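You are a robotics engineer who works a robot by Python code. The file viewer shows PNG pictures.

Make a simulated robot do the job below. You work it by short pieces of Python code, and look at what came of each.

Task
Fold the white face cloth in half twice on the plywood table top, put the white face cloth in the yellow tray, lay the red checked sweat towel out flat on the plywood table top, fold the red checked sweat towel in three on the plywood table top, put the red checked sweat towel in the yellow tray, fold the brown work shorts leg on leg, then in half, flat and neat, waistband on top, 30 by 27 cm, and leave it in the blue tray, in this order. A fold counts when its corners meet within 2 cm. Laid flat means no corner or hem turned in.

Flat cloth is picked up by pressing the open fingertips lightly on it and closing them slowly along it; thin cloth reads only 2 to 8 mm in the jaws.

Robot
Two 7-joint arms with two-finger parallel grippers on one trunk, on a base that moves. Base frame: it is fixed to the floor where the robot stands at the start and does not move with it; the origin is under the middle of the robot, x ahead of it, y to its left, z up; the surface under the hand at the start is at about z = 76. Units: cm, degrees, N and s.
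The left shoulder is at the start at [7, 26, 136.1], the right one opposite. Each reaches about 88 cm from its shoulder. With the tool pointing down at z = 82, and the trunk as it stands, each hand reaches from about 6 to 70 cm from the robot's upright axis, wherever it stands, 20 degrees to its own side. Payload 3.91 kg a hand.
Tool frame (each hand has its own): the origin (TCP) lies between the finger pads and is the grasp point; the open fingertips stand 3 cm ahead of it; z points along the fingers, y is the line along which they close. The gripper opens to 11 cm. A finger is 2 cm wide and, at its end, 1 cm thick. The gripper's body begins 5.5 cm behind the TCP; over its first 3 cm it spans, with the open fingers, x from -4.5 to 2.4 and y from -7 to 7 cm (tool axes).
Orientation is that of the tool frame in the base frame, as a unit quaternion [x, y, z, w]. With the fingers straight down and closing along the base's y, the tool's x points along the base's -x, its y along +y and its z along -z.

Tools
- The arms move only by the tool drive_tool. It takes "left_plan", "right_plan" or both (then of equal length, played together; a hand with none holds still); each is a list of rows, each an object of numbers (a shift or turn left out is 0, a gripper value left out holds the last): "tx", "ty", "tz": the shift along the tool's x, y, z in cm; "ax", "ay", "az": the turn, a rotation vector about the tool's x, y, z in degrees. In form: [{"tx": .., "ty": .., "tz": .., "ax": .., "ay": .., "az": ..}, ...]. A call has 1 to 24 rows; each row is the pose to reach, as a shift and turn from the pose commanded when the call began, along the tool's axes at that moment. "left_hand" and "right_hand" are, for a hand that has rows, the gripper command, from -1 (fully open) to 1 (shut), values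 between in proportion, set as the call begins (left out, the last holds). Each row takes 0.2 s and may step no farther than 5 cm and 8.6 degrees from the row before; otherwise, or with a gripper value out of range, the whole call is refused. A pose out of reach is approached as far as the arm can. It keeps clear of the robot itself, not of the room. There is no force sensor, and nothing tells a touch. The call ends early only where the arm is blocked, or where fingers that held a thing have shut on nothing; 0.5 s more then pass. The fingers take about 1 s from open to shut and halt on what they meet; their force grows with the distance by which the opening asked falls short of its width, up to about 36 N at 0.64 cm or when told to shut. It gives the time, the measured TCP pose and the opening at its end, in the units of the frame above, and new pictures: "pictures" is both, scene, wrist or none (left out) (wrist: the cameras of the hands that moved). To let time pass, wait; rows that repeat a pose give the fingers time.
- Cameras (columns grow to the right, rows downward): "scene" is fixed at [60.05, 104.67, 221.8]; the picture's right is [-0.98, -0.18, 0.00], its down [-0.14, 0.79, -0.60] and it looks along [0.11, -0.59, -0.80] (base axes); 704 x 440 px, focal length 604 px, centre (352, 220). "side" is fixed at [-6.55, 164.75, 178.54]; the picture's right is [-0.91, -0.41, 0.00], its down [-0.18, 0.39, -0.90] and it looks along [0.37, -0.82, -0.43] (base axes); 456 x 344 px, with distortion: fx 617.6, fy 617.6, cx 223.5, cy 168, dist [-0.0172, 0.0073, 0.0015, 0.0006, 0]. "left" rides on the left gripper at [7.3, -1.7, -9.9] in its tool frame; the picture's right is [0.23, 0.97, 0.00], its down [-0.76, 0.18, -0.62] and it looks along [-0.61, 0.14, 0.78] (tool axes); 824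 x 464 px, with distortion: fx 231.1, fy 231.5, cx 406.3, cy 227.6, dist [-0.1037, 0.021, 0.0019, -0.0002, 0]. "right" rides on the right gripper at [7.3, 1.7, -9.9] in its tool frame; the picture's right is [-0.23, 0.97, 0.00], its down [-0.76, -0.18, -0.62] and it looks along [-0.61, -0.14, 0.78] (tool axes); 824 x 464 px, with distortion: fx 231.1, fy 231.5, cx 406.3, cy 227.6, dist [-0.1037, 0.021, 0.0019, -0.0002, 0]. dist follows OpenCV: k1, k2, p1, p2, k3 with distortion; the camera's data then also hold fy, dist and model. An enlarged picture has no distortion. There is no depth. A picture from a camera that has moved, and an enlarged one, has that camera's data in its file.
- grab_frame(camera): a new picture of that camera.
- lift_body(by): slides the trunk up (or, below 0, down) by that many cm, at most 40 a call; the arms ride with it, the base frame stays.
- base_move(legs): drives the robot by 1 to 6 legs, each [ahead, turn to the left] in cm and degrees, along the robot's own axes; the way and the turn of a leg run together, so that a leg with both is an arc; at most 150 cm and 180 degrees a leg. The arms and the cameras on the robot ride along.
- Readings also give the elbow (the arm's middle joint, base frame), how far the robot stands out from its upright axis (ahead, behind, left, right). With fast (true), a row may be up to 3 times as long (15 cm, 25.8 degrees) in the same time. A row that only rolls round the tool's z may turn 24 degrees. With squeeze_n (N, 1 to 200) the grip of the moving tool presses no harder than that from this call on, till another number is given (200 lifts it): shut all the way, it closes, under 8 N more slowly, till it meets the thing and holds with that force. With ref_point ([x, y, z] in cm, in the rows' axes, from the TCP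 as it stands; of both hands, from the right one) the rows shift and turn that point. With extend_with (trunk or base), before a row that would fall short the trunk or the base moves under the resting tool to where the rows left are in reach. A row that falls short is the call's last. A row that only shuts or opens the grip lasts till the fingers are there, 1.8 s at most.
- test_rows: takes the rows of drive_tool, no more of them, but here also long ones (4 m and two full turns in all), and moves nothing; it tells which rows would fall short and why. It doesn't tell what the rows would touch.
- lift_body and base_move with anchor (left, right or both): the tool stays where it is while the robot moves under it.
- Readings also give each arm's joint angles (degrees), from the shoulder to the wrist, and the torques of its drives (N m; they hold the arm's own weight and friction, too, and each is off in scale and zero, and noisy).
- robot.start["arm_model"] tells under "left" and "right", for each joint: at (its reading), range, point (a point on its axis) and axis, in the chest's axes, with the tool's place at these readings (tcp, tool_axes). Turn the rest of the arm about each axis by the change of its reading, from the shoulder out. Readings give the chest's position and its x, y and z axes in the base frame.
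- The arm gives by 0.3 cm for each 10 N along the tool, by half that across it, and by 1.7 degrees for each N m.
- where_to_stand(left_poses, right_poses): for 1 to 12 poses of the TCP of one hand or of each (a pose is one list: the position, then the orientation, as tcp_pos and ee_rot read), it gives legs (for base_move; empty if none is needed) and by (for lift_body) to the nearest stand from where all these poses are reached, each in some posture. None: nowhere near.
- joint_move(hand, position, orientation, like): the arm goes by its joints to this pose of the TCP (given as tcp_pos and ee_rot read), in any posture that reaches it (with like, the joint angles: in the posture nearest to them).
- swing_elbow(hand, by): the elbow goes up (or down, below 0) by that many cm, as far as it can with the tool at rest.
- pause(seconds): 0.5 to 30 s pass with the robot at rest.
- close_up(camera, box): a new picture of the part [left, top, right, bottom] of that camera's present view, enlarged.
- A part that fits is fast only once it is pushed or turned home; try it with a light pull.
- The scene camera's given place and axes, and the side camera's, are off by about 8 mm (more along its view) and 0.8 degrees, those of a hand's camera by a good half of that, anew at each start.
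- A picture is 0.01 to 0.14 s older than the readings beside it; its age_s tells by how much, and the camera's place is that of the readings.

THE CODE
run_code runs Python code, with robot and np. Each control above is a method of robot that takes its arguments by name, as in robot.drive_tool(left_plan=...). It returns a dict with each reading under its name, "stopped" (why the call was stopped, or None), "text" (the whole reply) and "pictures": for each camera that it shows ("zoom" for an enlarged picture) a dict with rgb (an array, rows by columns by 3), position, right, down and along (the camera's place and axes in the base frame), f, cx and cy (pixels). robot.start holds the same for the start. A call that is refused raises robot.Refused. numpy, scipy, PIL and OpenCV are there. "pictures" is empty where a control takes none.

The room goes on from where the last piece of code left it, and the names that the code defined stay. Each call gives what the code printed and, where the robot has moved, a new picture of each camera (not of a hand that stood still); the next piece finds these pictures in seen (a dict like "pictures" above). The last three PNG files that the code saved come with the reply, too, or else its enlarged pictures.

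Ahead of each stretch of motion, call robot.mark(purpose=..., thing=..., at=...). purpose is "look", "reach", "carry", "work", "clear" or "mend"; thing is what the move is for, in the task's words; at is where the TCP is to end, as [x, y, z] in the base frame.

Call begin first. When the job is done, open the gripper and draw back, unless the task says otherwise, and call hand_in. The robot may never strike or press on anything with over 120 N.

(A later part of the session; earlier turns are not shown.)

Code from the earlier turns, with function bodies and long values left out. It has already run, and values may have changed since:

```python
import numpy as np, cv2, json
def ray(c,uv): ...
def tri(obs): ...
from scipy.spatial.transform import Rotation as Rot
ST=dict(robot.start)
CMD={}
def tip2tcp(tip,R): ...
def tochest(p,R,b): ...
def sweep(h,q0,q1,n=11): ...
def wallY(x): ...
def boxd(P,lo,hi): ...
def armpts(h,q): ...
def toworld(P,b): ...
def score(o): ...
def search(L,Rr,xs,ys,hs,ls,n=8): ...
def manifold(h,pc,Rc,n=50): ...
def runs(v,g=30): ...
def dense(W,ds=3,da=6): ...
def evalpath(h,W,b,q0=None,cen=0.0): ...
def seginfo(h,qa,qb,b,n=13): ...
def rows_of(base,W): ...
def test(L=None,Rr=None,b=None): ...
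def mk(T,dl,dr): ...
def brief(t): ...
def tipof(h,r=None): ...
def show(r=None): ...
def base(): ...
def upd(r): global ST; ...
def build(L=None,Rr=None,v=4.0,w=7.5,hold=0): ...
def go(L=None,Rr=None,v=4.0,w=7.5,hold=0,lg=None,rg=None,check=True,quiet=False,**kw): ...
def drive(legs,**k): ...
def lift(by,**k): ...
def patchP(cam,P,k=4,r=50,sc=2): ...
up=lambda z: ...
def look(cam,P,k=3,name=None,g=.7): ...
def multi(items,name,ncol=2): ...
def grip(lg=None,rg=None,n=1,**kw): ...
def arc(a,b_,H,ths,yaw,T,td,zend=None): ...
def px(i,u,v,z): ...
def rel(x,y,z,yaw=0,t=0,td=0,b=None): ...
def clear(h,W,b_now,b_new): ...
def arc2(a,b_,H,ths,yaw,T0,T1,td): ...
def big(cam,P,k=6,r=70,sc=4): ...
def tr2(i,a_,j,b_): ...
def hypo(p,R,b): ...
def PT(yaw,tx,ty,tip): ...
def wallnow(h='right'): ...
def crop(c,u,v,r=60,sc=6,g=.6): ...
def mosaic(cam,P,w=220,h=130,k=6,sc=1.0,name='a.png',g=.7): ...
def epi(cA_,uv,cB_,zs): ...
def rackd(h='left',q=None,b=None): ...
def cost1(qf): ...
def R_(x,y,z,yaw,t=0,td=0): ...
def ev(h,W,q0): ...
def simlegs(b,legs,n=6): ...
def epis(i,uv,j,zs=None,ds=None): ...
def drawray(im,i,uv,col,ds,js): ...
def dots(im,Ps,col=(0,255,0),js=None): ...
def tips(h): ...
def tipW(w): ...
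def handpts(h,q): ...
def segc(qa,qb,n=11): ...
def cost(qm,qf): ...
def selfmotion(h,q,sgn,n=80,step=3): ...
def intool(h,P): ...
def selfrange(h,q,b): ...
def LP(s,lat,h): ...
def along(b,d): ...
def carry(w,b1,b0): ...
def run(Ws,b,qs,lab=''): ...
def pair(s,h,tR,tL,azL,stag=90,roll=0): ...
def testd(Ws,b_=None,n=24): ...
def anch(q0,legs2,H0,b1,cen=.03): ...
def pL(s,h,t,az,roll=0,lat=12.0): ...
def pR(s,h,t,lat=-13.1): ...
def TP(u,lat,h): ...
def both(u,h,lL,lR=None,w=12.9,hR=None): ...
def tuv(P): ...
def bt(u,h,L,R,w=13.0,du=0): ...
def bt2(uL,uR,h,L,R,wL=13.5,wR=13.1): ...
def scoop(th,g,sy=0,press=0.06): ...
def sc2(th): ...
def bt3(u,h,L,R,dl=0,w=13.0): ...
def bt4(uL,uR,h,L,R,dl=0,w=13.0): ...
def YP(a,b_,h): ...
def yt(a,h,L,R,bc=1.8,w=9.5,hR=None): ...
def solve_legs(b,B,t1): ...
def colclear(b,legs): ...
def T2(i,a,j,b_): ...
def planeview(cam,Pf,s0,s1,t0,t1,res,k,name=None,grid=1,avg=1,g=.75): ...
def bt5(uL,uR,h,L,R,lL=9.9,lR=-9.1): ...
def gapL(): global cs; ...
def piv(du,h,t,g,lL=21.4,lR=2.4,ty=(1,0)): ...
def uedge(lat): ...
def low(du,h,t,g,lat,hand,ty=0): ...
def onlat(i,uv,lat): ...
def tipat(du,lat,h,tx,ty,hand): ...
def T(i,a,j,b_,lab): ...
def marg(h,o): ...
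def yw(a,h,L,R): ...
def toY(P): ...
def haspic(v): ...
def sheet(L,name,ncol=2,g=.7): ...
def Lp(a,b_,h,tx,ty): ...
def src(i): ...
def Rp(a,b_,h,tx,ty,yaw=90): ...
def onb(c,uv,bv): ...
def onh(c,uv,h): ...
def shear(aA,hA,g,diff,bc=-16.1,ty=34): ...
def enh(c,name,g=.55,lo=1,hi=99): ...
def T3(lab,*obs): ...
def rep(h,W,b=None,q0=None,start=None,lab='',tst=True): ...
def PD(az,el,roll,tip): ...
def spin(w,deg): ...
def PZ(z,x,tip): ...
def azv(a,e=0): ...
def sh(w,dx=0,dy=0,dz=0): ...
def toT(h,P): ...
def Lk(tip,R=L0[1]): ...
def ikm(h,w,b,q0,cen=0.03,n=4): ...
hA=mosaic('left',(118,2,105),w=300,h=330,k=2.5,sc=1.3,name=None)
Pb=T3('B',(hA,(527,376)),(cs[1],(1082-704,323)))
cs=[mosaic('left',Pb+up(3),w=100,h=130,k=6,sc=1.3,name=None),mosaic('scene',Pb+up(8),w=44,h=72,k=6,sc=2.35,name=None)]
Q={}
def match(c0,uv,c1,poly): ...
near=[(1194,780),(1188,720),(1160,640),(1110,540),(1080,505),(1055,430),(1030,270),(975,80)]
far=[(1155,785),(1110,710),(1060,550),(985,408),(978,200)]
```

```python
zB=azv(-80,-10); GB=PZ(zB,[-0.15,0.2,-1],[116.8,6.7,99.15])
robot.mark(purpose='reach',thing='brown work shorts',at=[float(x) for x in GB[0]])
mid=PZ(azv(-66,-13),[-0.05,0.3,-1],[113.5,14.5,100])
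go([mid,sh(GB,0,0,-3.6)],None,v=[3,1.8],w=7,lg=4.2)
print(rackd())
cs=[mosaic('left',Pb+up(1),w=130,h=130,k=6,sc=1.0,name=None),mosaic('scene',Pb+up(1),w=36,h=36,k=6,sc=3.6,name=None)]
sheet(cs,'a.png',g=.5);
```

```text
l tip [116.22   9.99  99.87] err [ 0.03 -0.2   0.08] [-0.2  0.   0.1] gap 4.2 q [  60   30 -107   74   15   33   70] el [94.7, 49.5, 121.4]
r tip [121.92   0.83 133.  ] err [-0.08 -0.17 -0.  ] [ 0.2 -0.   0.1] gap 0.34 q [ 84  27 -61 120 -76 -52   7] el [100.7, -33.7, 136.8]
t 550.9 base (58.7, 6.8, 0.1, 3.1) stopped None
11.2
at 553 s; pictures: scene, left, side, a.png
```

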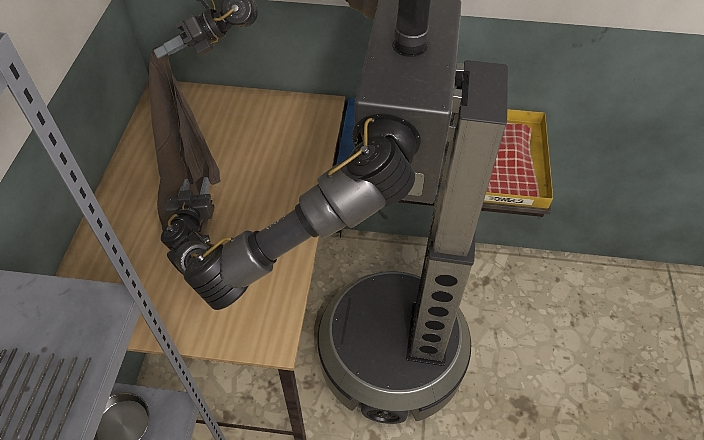

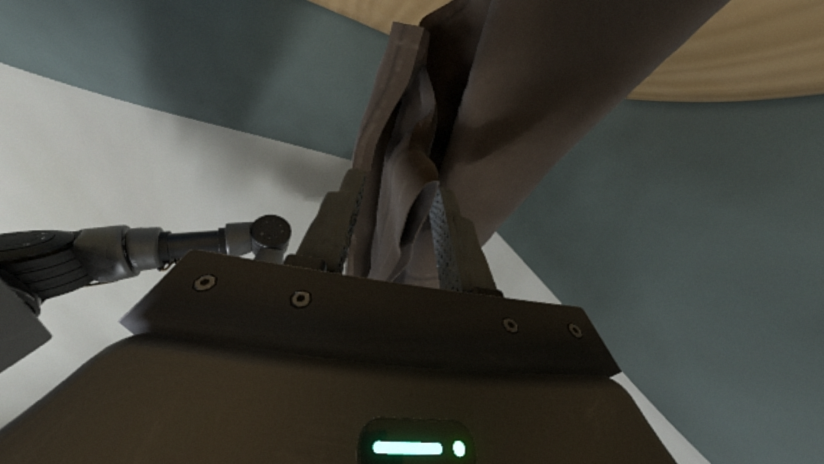

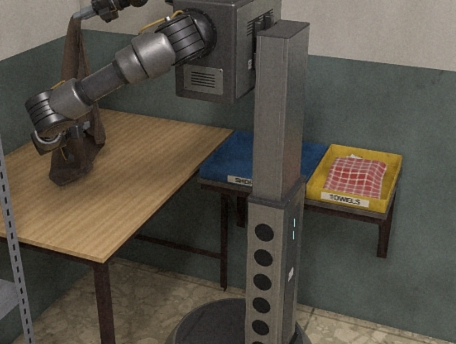

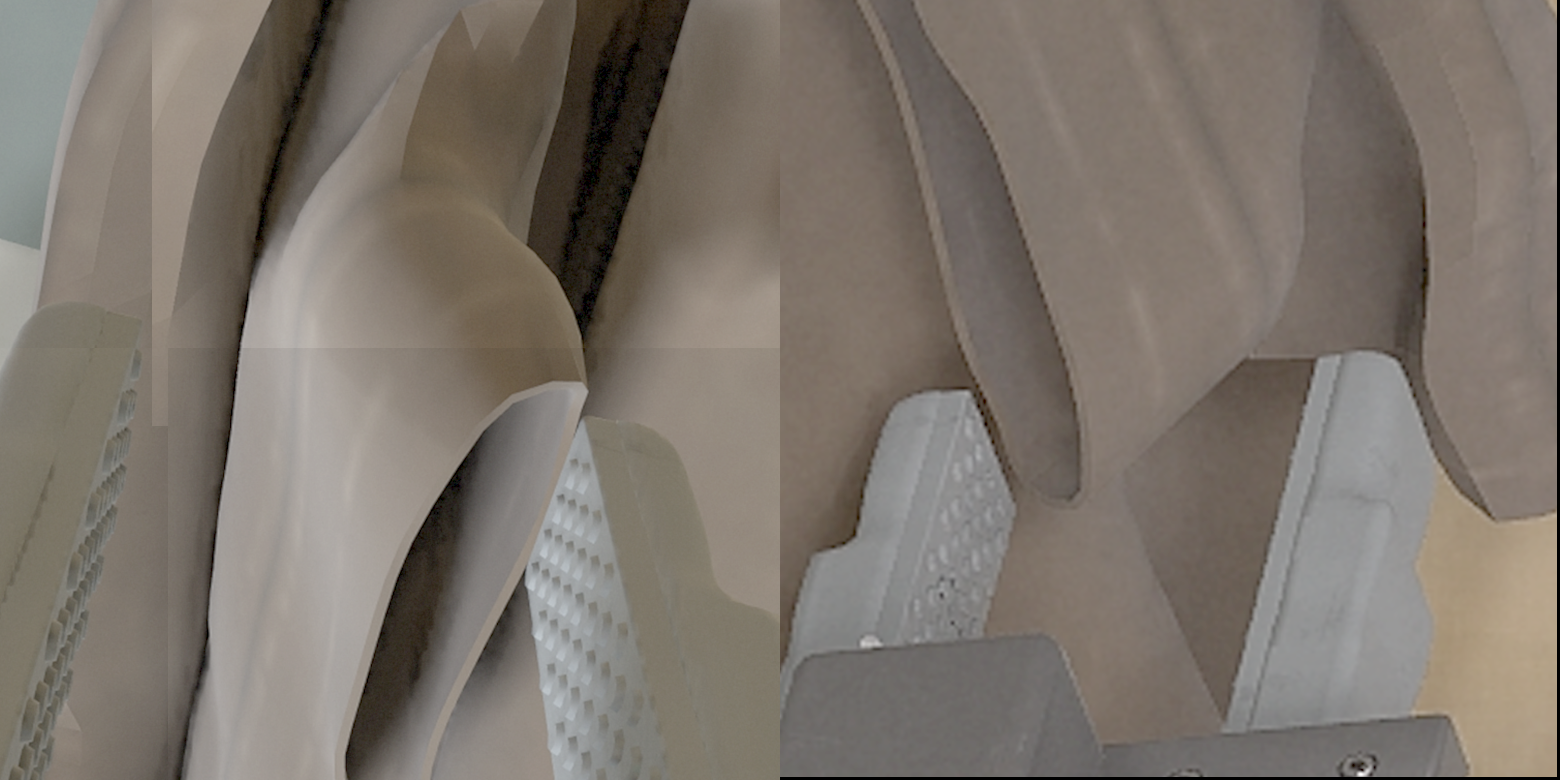

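```python
for lab,a_,b_ in [('apex',(583,386),(1074,502)),('apex2',(552,386),(1084,470)),('n',(397,560),(1062,300)),('kN',(342,750),(975,100)),('dash',(383,410),(1145,330)),('f',(515,575),(965,350))]:
    P,e=tr2(0,a_,1,b_); print(lab,P.round(1),e,toT('left',P))
print(ST['right_finger_gap'])
```

```text
apex [117.8  10.5  98.4] 0.2 [1.13 1.76 3.23]
apex2 [117.7  10.1  98.6] 0.16 [0.89 1.59 3.56]
n [117.4   9.4 101.2] 0.11 [-1.7   0.86  3.7 ]
kN [117.9   8.9 104.2] 0.19 [-4.77  0.98  3.81]
dash [116.9   8.6  99.8] 0.09 [-0.39  0.38  4.62]
f [118.5  10.1 100.8] 0.11 [-1.35  2.11  3.34]
0.34
at 553 s; pictures: none, as the robot has not moved
```

```python
w=CMD['left']; R2=w[1]*Rot.from_euler('x',10,degrees=True); t0_=tipof('left')
ta=t0_+w[1].apply([0,1.25,0.0]); tb=t0_+w[1].apply([0.0,0.85,2.8])
Ga=(tip2tcp(ta,R2),R2); Gb=(tip2tcp(tb,R2),R2); rep('left',[Ga,Gb])
go([Ga,Gb],None,v=[0.9,1.0],w=5,lg=3.8)
print(rackd())
cs=[mosaic('left',tipof('left'),w=130,h=130,k=6,sc=1.0,name=None),mosaic('scene',Pb+up(1),w=36,h=36,k=6,sc=3.6,name=None)]
sheet(cs,'a.png',g=.5);
```

```text
l (0.0, 42, 68, 21) [  59   21 -102   56    6   51   68] el [ 96.  44. 120.] rack 11.1 every row is in reach
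l tip [117.6    7.36  99.35] err [ 0.07 -0.07  0.06] [-0.  -0.1  0. ] gap 3.8 q [  60   21 -106   56   12   50   72] el [96.7, 43.8, 120.4]
r tip [121.94   0.81 132.99] err [-0.06 -0.19 -0.01] [ 0.2 -0.   0.1] gap 0.34 q [ 84  27 -61 120 -76 -52   7] el [100.7, -33.7, 136.8]
t 555.2 base (58.8, 6.8, 0.1, 3.1) stopped None
13.3
at 556 s; pictures: scene, left, side, a.png
```

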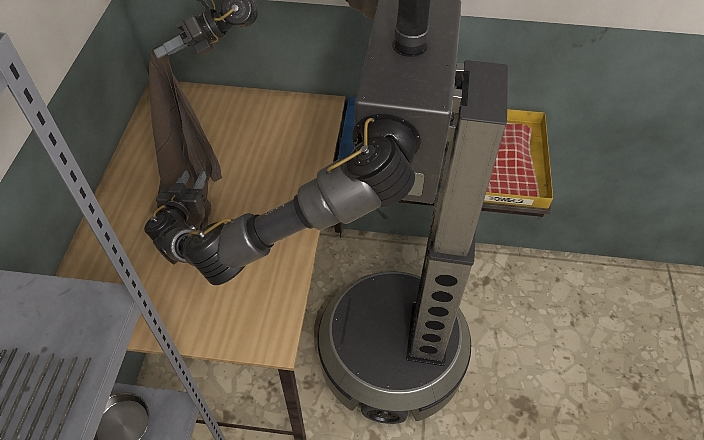

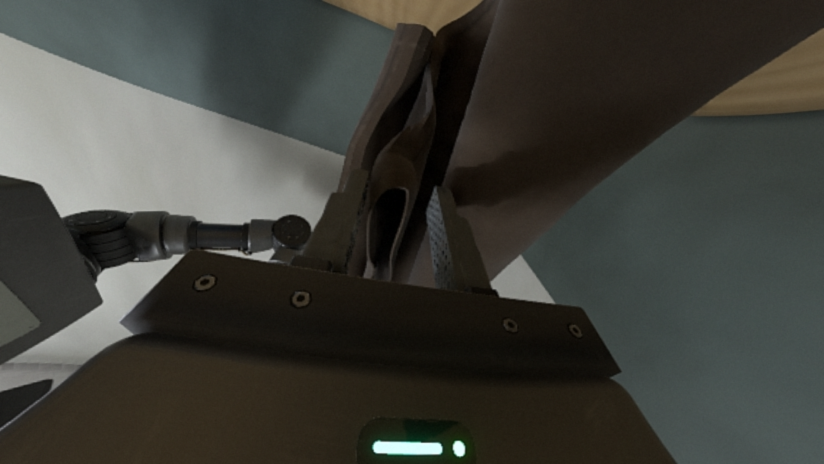

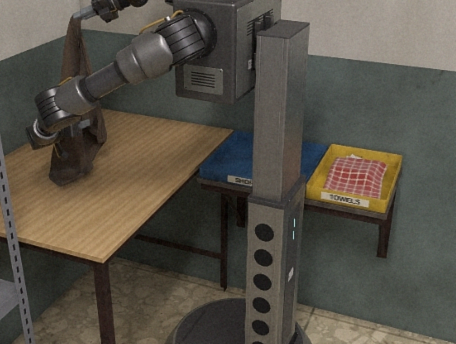

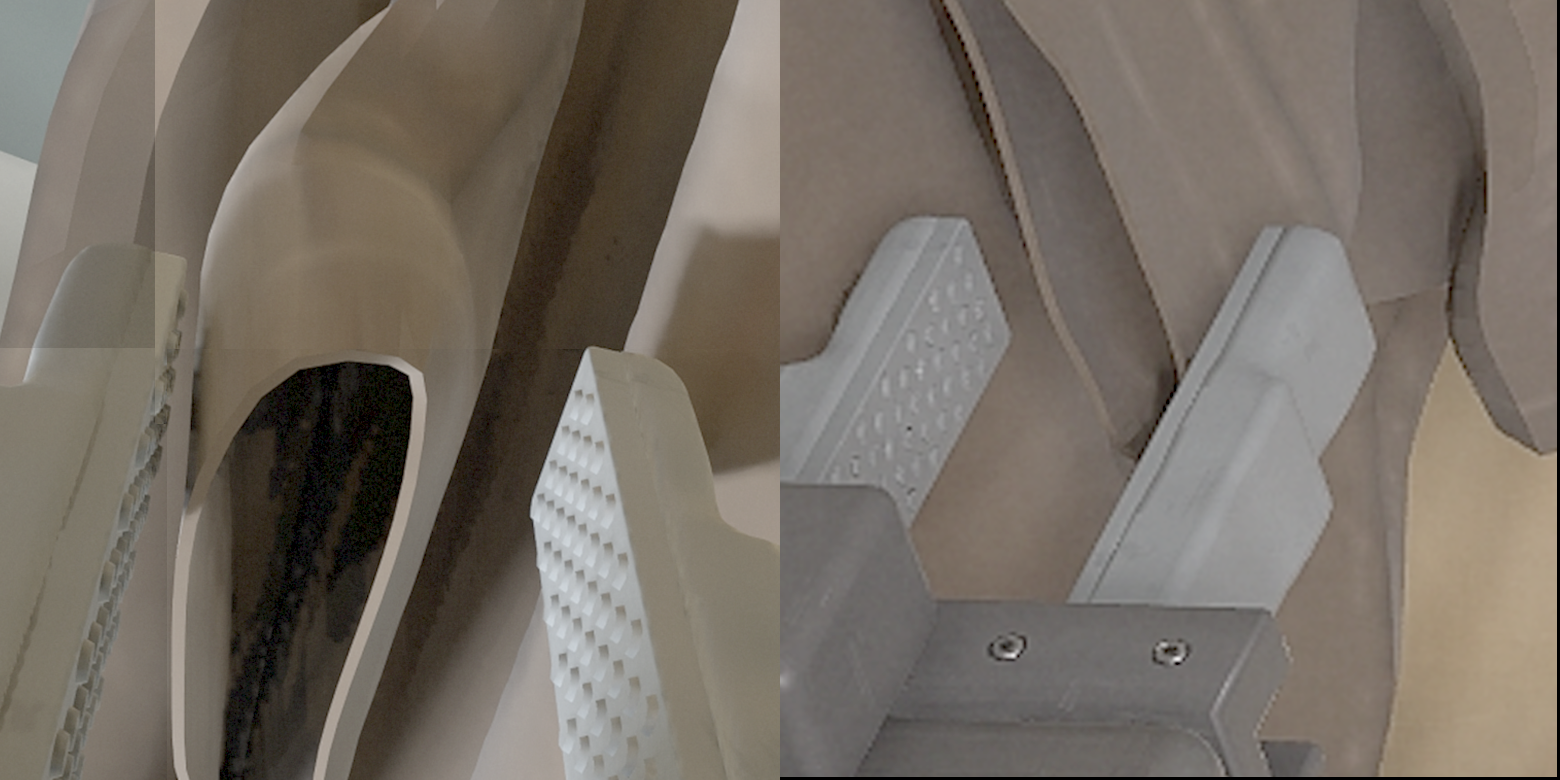

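```python
P,e=tr2(0,(421,378),1,(1133,457)); print(toT('left',P),e)
P,e=tr2(0,(325,740),1,(1020,215)); print(toT('left',P),e)
P,e=tr2(0,(180,750),1,(1120,200)); print(toT('left',P),e)
w=CMD['left']
go([sh(w,0,-0.9,0.1),sh(w,-0.1,-0.9,0.9)],None,v=[0.6,0.6],w=5)
cs=[mosaic('left',tipof('left'),w=130,h=130,k=6,sc=1.0,name=None),mosaic('scene',Pb+up(1),w=36,h=36,k=6,sc=3.6,name=None)]
sheet(cs,'a.png',g=.5);
```

```text
[ 1.26 -0.07  1.09] 0.12
[-2.83 -0.01  0.81] 0.05
[-3.18 -1.43  0.72] 0.08
l tip [116.68   6.4   99.44] err [ 0.03 -0.11  0.07] [-0.  -0.1  0. ] gap 3.8 q [  60   22 -106   59   11   48   71] el [96.7, 44.0, 120.5]
r tip [121.95   0.79 132.98] err [-0.05 -0.21 -0.02] [ 0.2 -0.   0.1] gap 0.34 q [ 84  27 -61 120 -76 -52   7] el [100.7, -33.7, 136.8]
t 557.2 base (58.8, 6.7, 0.1, 3.1) stopped None
at 559 s; pictures: scene, left, side, a.png
```

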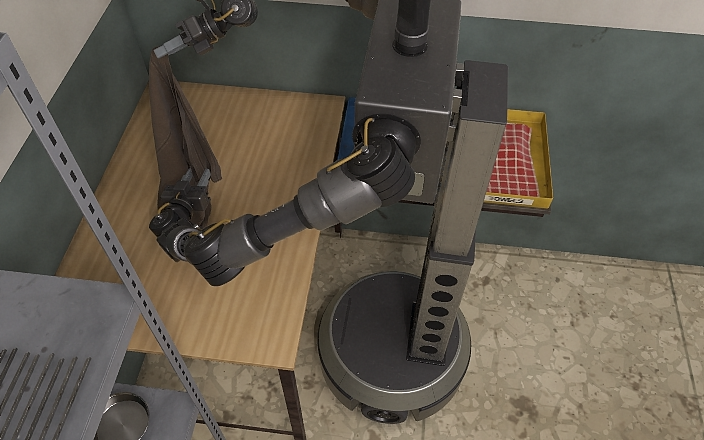

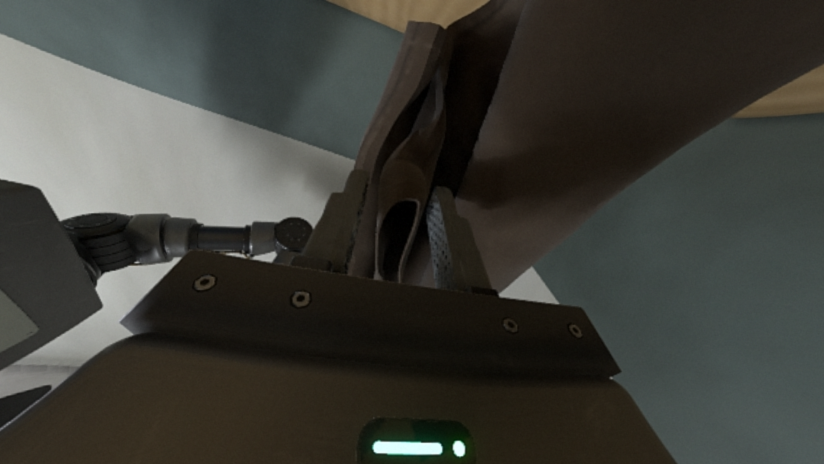

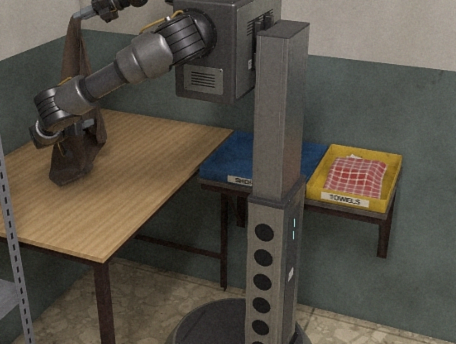

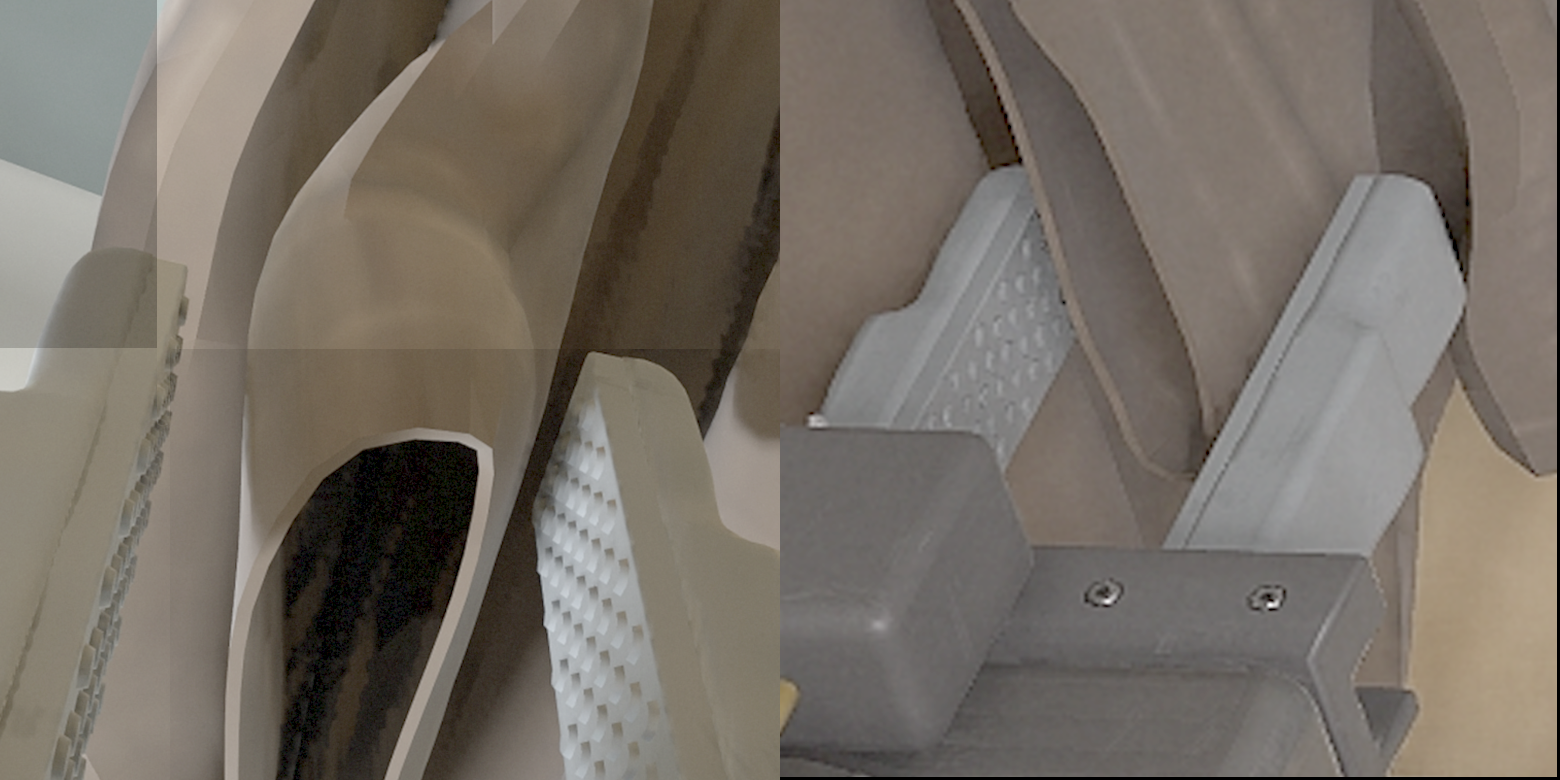

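```python
grip(0,None,n=3,squeeze_n=22)
tl,tr_=tipof('left'),tipof('right'); print(np.linalg.norm(tl-tr_))
def pair(x,z,el,yc=13,w=17.2,az=0,lean=0):
    """both hands on the waistband, cameras outside; lean>0 points the tools inward"""
    out=[]
    for s in (1,-1):
        Rz=Rot.from_euler('z',az,degrees=True); zd=azv(0,el)*np.cos(np.radians(lean))+np.array([0,-s,0])*np.sin(np.radians(lean))
        out.append(PZ(Rz.apply(zd),Rz.apply([0,s,0]),np.array([x,yc,z])+Rz.apply([0,s*w,0])))
    return tuple(out)
M1=(PZ(azv(-60,-25),[0.2,0.5,-0.8],[120,20,110]),PD(22,-26,-62,[125,-1,135]))
M2=(PZ(azv(-28,-33),[0.3,0.9,-0.35],[127,27,125]),PD(16,-30,-78,[129,-3,138]))
for x,z,el,ln in [(133,140,-35,12),(136,140,-35,12),(133,140,-45,15)]:
    F=pair(x,z,el,lean=ln); Wp=[M1,M2,F]
    print([round(float(np.linalg.norm(tipW(a)-tipW(b_))),1) for a,b_ in Wp])
    run([(CMD['left'],CMD['right'])]+Wp,base(),[ST['left_joint angles'],ST['right_joint angles']]); print(testd(Wp))
```

```text
l tip [116.68   6.38  99.44] err [ 0.03 -0.13  0.06] [-0.1  0.1 -0. ] gap 0.34 q [  60   21 -106   59   11   48   72] el [96.7, 44.0, 120.4]
r tip [121.93   0.83 132.99] err [-0.07 -0.17 -0.01] [ 0.2 -0.   0.1] gap 0.34 q [ 84  27 -61 120 -76 -52   7] el [100.7, -33.7, 136.8]
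t 560.8 base (58.8, 6.8, 0.1, 3.1) stopped None
34.41152590725777
[33.0, 32.8, 34.4]
 l (0.0, 23, 67, 22) [111  39 -87  90 -61 -17  42] el [ 95.  54. 150.] rack 6.9
 r (0.0, 12, 16, 23) [110  23 -85  86 -66 -24  53] el [100. -31. 152.] rack 
every row is in reach
[33.0, 32.8, 34.4]
 l (0.0, 26, 67, 22) [109  36 -87  81 -58 -16  37] el [ 96.  52. 150.] rack 6.9
 r (0.0, 12, 16, 23) [108  21 -84  77 -63 -23  45] el [100. -30. 151.] rack 
every row is in reach
[33.0, 32.8, 34.4]
 l (0.0, 19, 67, 22) [114  35 -90  79 -65  -3  40] el [ 96.  52. 153.] rack 6.9
 r (0.0, 12, 16, 22) [113  21 -87  76 -68  -9  50] el [ 99. -30. 154.] rack 
every row is in reach
at 561 s; pictures: scene, left, side
```

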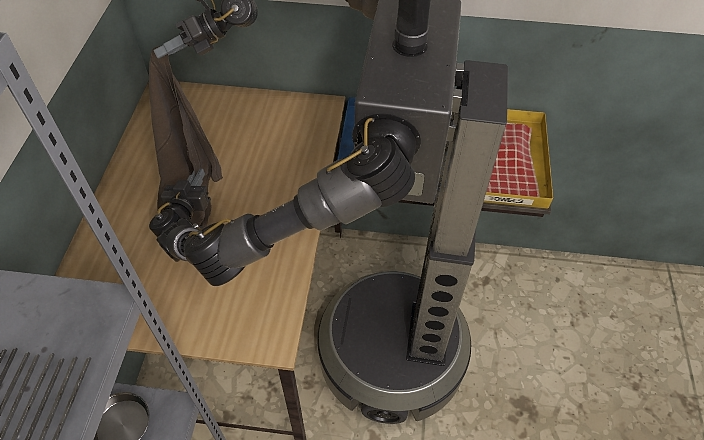

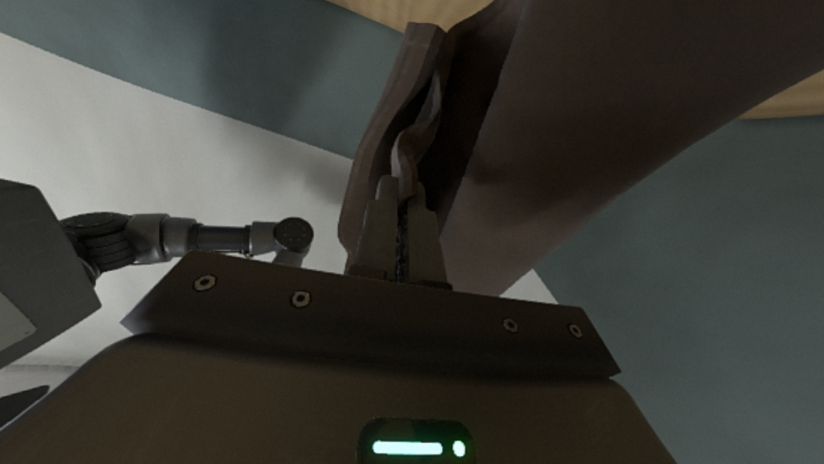

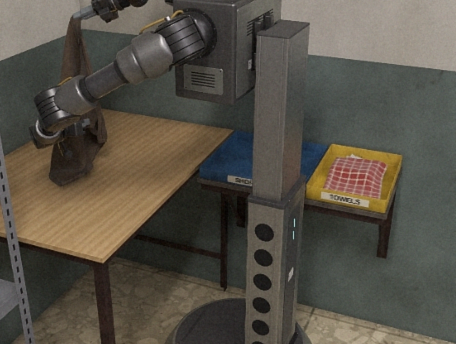

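```python
M1=(PZ(azv(-55,-25),[0.2,0.5,-0.8],[122,13,109]),PD(22,-26,-62,[126,-4,135]))
M2=(PZ(azv(-25,-35),[0.3,0.9,-0.35],[130,21,125]),PD(14,-32,-78,[131,-7,138]))
F=pair(135,140,-42,yc=9,lean=10); Wp=[M1,M2,F]
print([round(float(np.linalg.norm(tipW(a)-tipW(b_))),1) for a,b_ in Wp])
run([(CMD['left'],CMD['right'])]+Wp,base(),[ST['left_joint angles'],ST['right_joint angles']]); print(testd(Wp))
```

```text
[31.3, 30.9, 34.4]
 l (0.0, 19, 67, 22) [114  28 -91  76 -65 -11  44] el [ 98.  48. 153.] rack 7.7
 r (0.0, 12, 14, 23) [111  23 -85  74 -69 -15  45] el [ 99. -31. 153.] rack 
every row is in reach
at 561 s; pictures: scene, side
```

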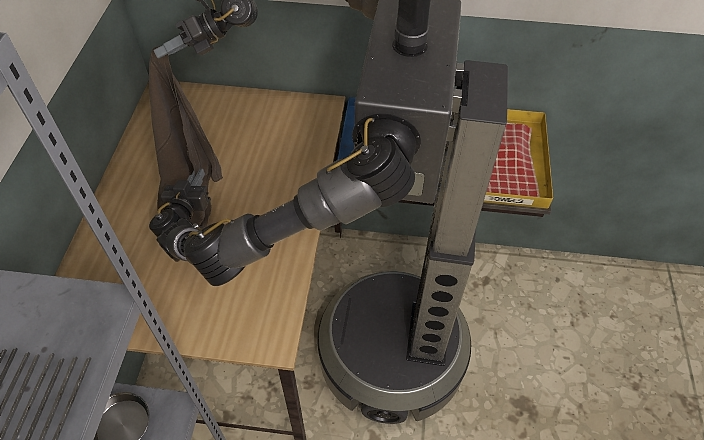

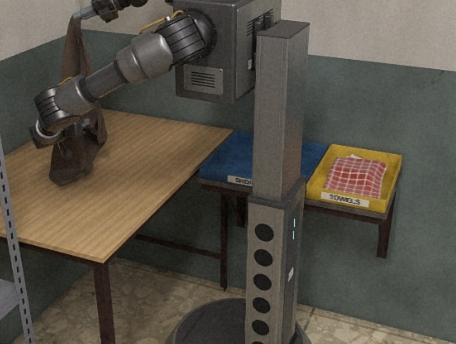

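```python
M1=(PZ(azv(-52,-25),[0.2,0.5,-0.8],[125,12,109]),PD(22,-26,-62,[127,-4,135]))
M2=(PZ(azv(-22,-35),[0.3,0.9,-0.35],[135,20,125]),PD(14,-32,-78,[134,-7,138]))
F=pair(137,140,-42,yc=9,lean=10); Wp=[M1,M2,F]
run([(CMD['left'],CMD['right'])]+Wp,base(),[ST['left_joint angles'],ST['right_joint angles']])
robot.mark(purpose='work',thing='brown work shorts',at=[float(x) for x in F[0][0]])
go([w[0] for w in Wp],[w[1] for w in Wp],v=3.4,w=7.5)
print(rackd(),wallnow()); robot.pause(seconds=1)
cs=multi([('side',(137,9,110),1.9),('scene',(137,9,112),1.9)],'a.png')
```

```text
l (0.0, 19, 67, 22) [112  25 -89  69 -65 -10  39] el [ 99.  46. 153.] rack 8.1
 r (0.0, 12, 14, 23) [108  20 -81  66 -70 -17  38] el [100. -29. 151.] rack 
l tip [136.99  26.1  140.05] err [-0.01 -0.09  0.04] [-0.3 -0.2  0.1] gap 0.34 q [ 126   22 -120   74  -45    4   55] el [95.7, 44.7, 159.0]
r tip [136.97  -8.33 139.97] err [-0.03 -0.14 -0.04] [ 0.  -0.1  0.3] gap 0.34 q [106  20 -73  65 -73 -21  35] el [100.8, -29.2, 149.8]
t 565.8 base (58.8, 6.8, 0.1, 3.0) stopped None
13.4 21.6
at 570 s; pictures: scene, right, left, side, a.png
```

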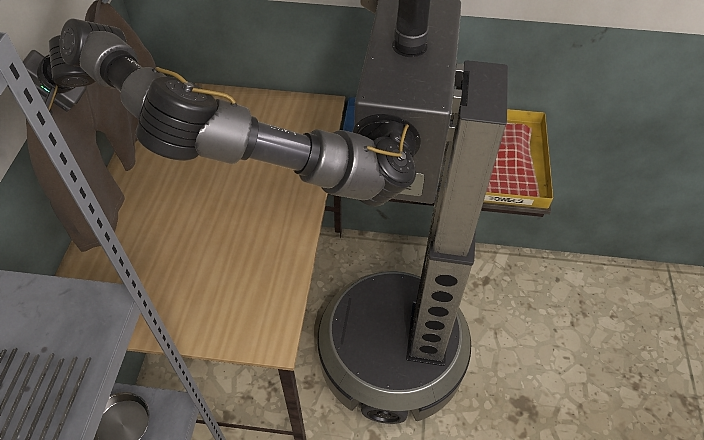

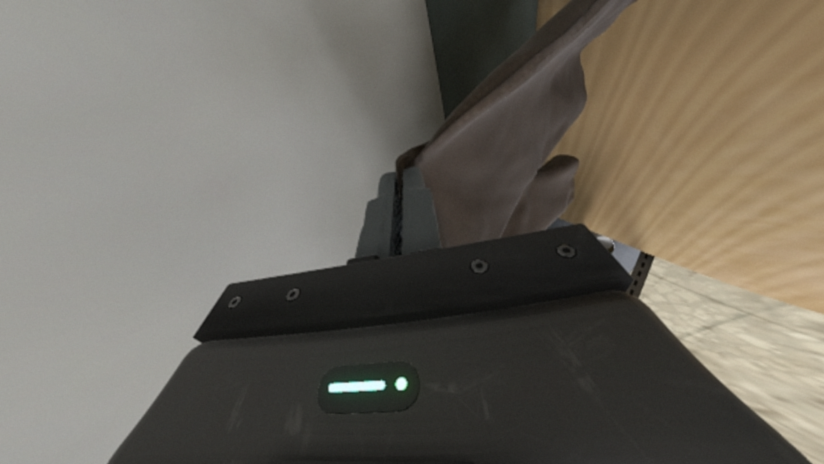

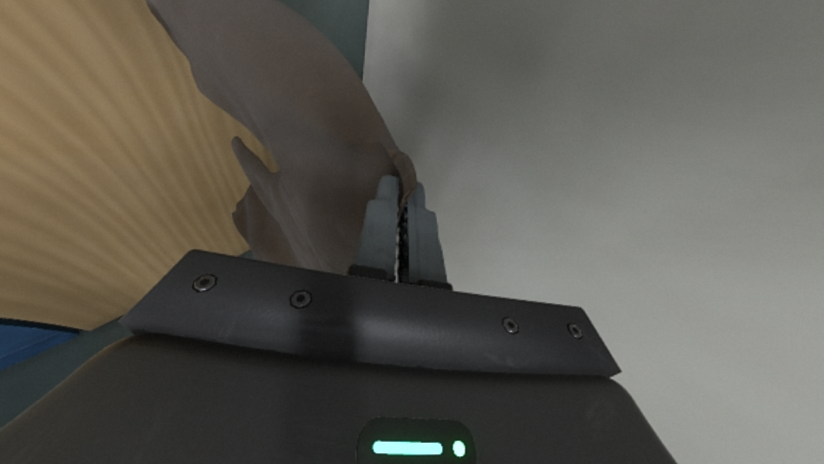

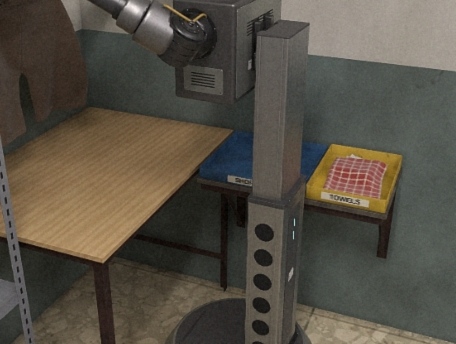

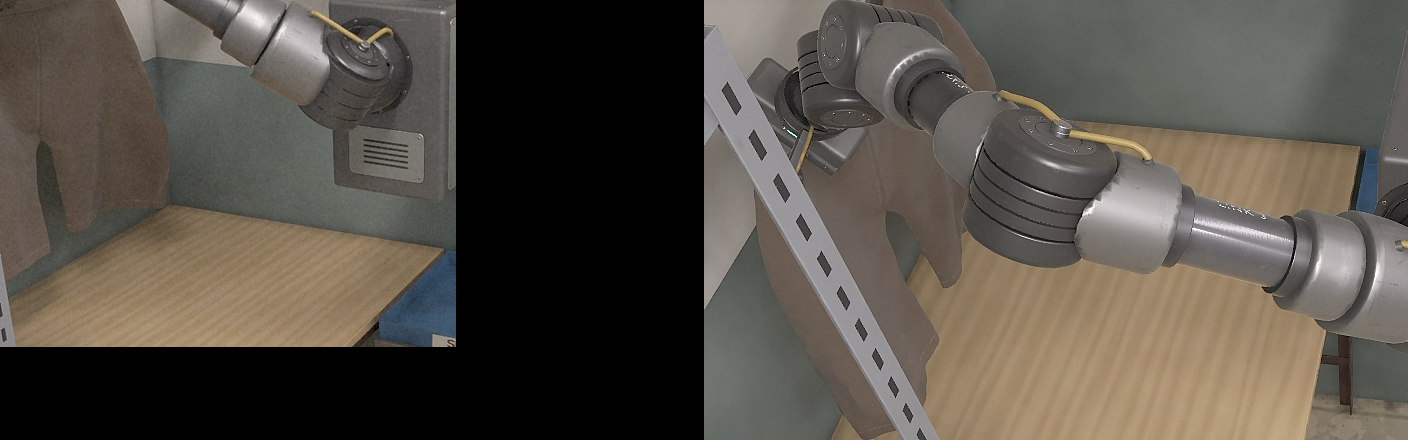

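```python
hB=mosaic('side',(137,7,112),w=110,h=150,k=6,sc=1.2,name=None); hA=mosaic('scene',(137,9,110),w=140,h=260,k=6,sc=0.7,name=None)
for c in (hA,hB): c['rgb']=enh(c,None,g=.6)
cs=sheet([hB,hA],'a.png',g=.9)
```

```text
at 572 s; pictures: a.png
```

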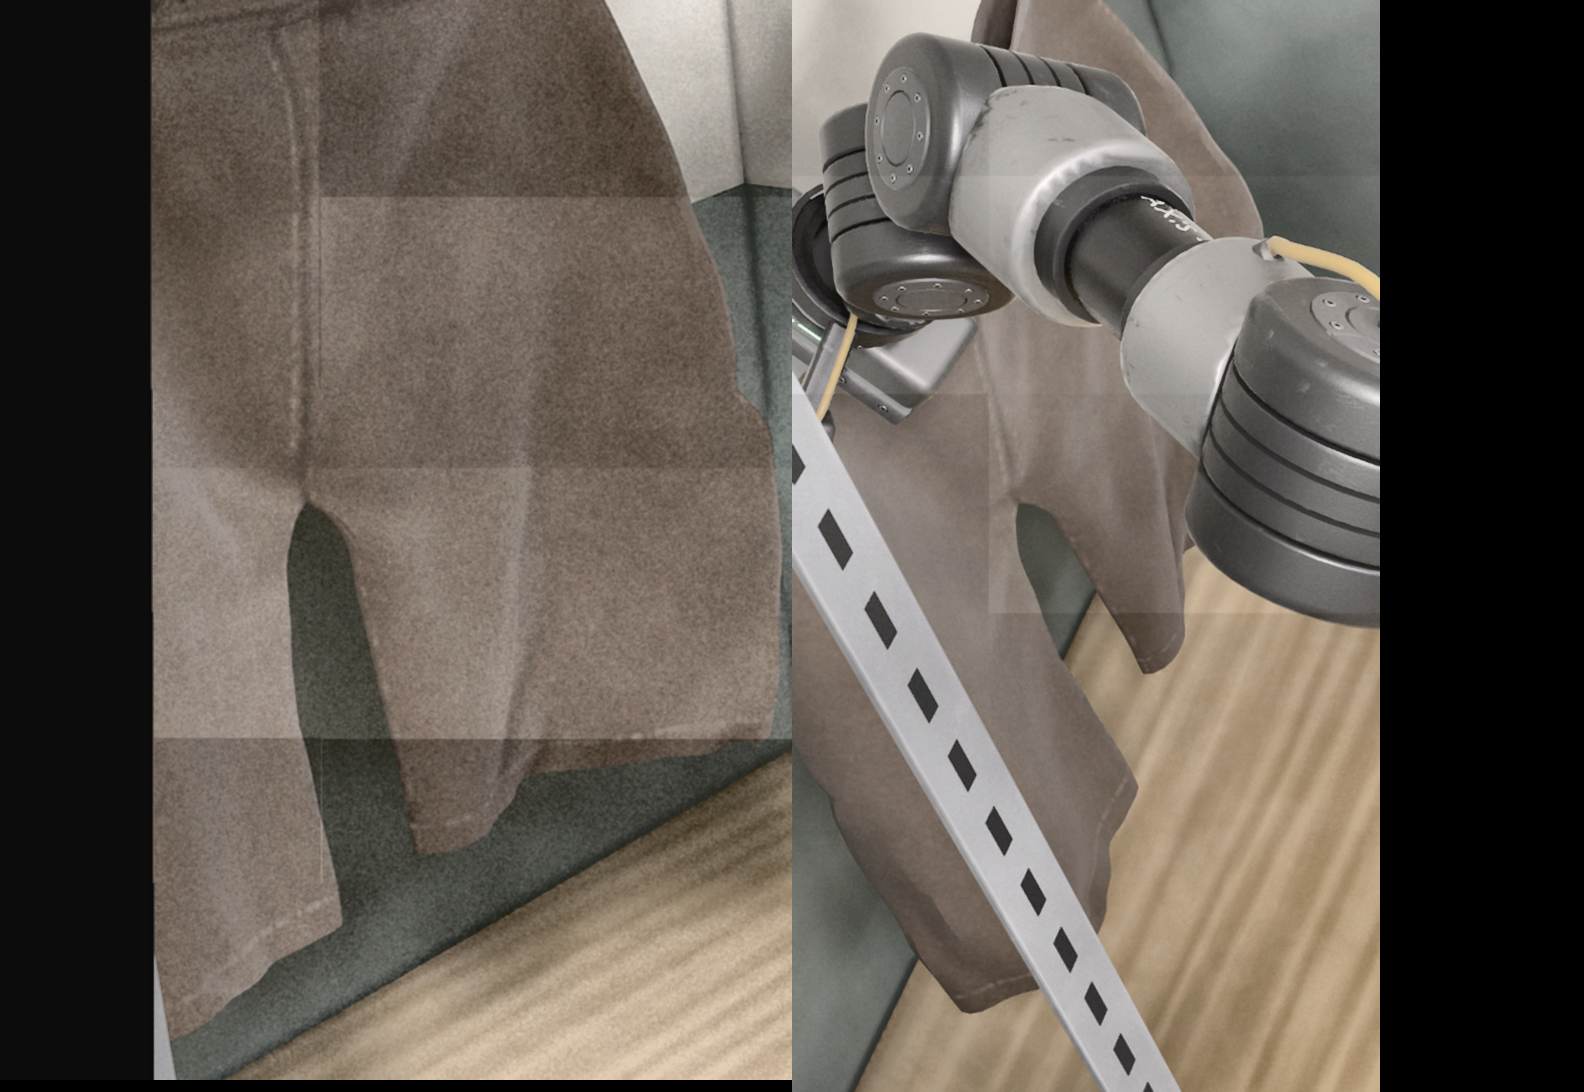

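```python
for lab,a_,b_ in [('crotch',(307,503),(1020,502)),('R in',(417,853),(1143,672)),('L in',(342,925),(1138,787))]:
    P,e=tr2(0,a_,1,b_); print(lab,P.round(1),e)
def onx(c,uv,x):
    d_=ray(c,np.array(uv)-c['off']); return (c['position']+d_*(x-c['position'][0])/d_[0]).round(1)
print('R out',onx(cs[0],(770,740),138),'L out',onx(cs[1],(963,1012),138),'fly top',onx(cs[0],(315,25),138))
cs=multi([('left',(138,12,137),1.5),('right',(138,5,137),1.5),('scene',(137,-5,137),5),('side',(137,9,137),4)],'a.png')
```

```text
crotch [139.3  10.1 114.4] 0.03
R in [138.6   6.8  95.6] 0.05
L in [134.9  16.4  96.1] 0.02
R out [138.  -21.   92.2] L out [138.   35.   97.1] fly top [138.    6.6 136.1]
at 572 s; pictures: a.png
```

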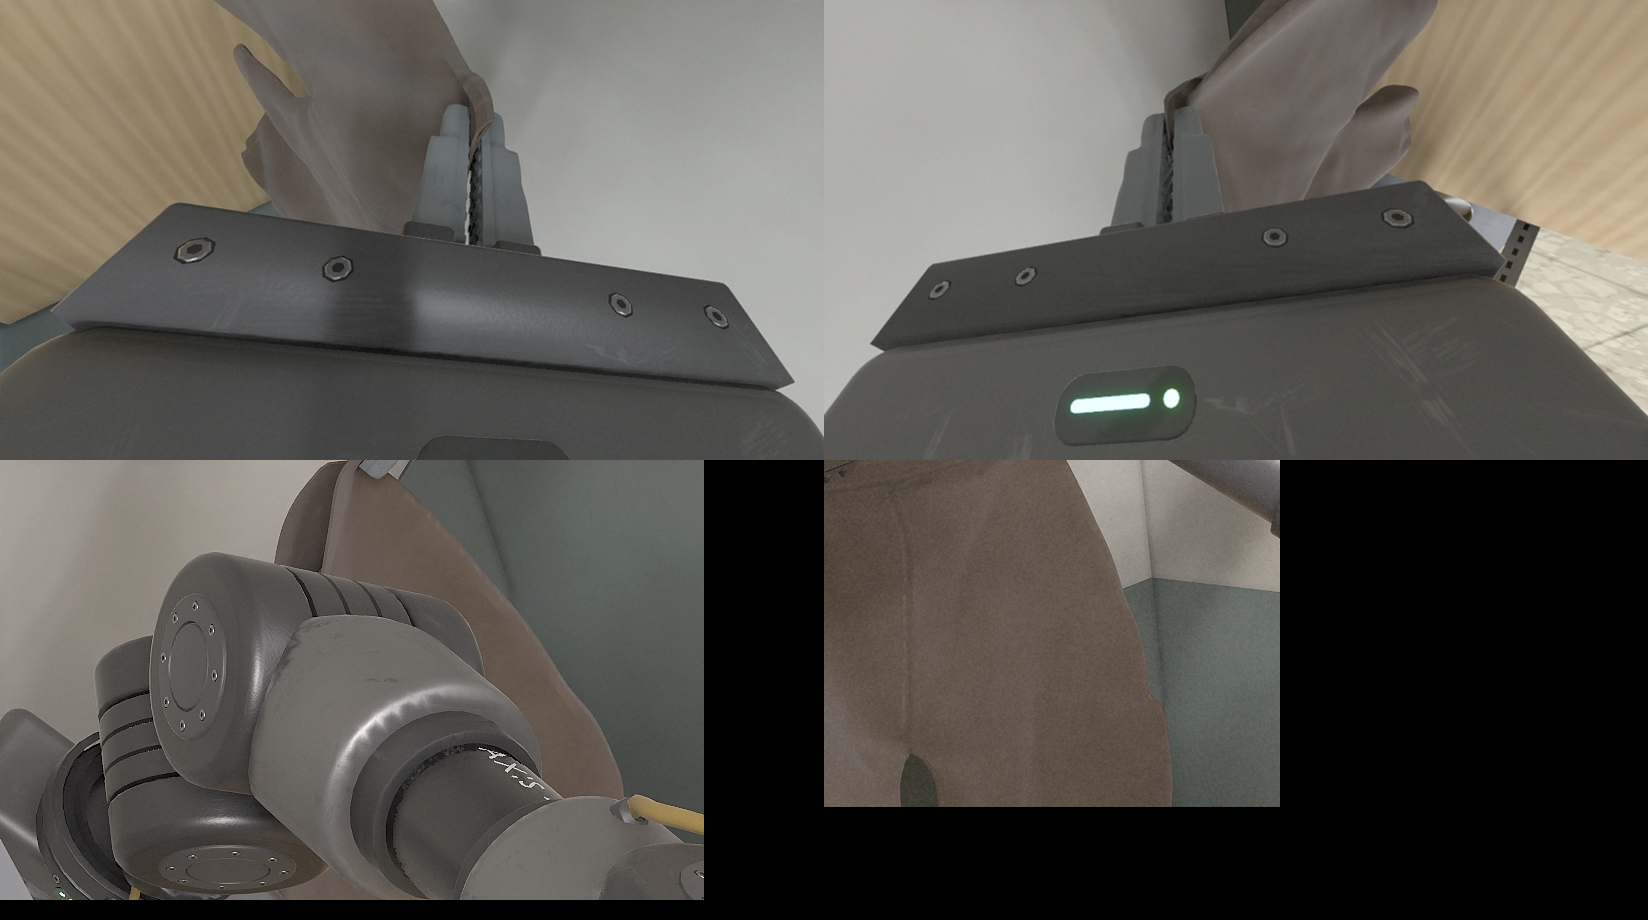

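```python
def xedge(y): return 82.7+(49-y)*0.0421
b=base(); qs=[ST['left_joint angles'],ST['right_joint angles']]; H=(CMD['left'],CMD['right'])
A1=[pair(138,127,-42,yc=9,lean=10),pair(133,121,-40,yc=9.3,lean=10),pair(113,104.5,-36,yc=10.5,lean=8)]
q1=run([H]+A1,b,qs,'A'); print(testd(A1))
for back in (26,30):
    q2,b2=anch(q1,[[-back,0]],A1[-1],b)
    A2=[pair(98,92.5,-33,yc=11.3,lean=7,az=1.2),pair(86.5,83.5,-30,yc=12,lean=6,az=2.4),pair(84,80.6,-30,yc=12,lean=6,az=2.4)]
    q3=run([A1[-1]]+A2,b2,q2,'B'); print(test([w[0] for w in A2],[w[1] for w in A2],b2))
```

```text
A l (0.0, 17, 78, 22) [ 59  50 -99 127   5 -68   1] el [ 88.  60. 125.] rack 7.6
A r (0.0, 12, 14, 23) [  71   33 -100  124  -48  -77   58] el [ 97. -37. 128.] rack 
every row is in reach
anch [32.8  6.8  0.1  3. ] [ 66.  29. -80.  70. -22. -33.   5.] [ 72.  21. -92.  67. -21. -36.  17.] rack 17.9 wall 14.2 err 0.0
B l (0.0, 34, 80, 21) [ 21  33 -90  85  50 -34 -36] el [ 52.  51. 108.] rack 23.5
B r (0.0, 32, 18, 18) [  30   22 -103   79   52  -42  -32] el [ 57. -31. 107.] rack 
every row is in reach
anch [28.8  6.7  0.1  3. ] [ 68.  23. -80.  55. -21. -25.   2.] [ 73.  15. -92.  53. -20. -27.  14.] rack 18.1 wall 14.4 err 0.0
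B l (0.0, 41, 80, 21) [ 25  32 -90  80  43 -34 -30] el [ 50.  50. 109.] rack 23.5
B r (0.0, 38, 20, 18) [  33   21 -102   74   44  -41  -25] el [ 55. -30. 108.] rack 
every row is in reach
at 572 s; pictures: scene, side
```

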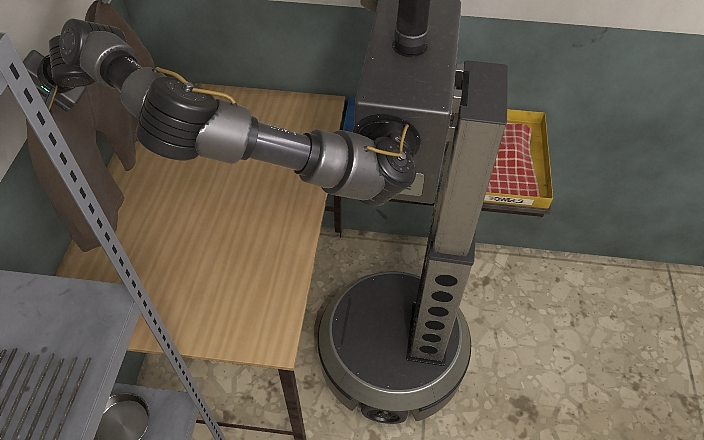

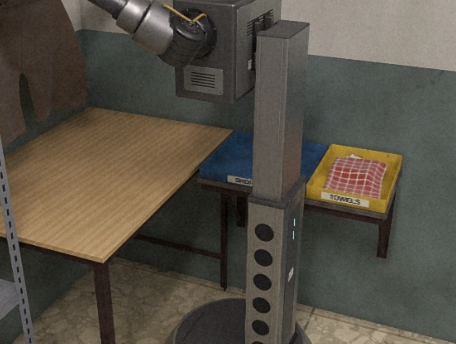

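```python
robot.mark(purpose='work',thing='brown work shorts',at=[110,27,106])
A1=[pair(138.5,127,-42,yc=9,lean=10),pair(133,121.5,-40,yc=9.3,lean=10),pair(113,105.5,-36,yc=10.5,lean=8,w=17.35)]
go([w[0] for w in A1],[w[1] for w in A1],v=[3,2,2.6],w=6)
print(rackd(),wallnow())
cs=multi([('side',(122,9,90),2.6),('scene',(122,9,88),2.3)],'a.png')
```

```text
l tip [112.94  27.7  105.58] err [-0.06 -0.15  0.07] [-0.1 -0.  -0.1] gap 0.34 q [  80   46 -124  128    8  -69   16] el [93.1, 58.2, 132.8]
r tip [112.95  -6.98 105.49] err [-0.06 -0.12 -0.02] [ 0.  -0.  -0.2] gap 0.32 q [ 64  32 -86 125 -70 -78  68] el [96.2, -36.4, 124.4]
t 576.3 base (58.8, 6.8, 0.1, 3.1) stopped None
13.7 14.7
at 577 s; pictures: scene, right, left, side, a.png
```

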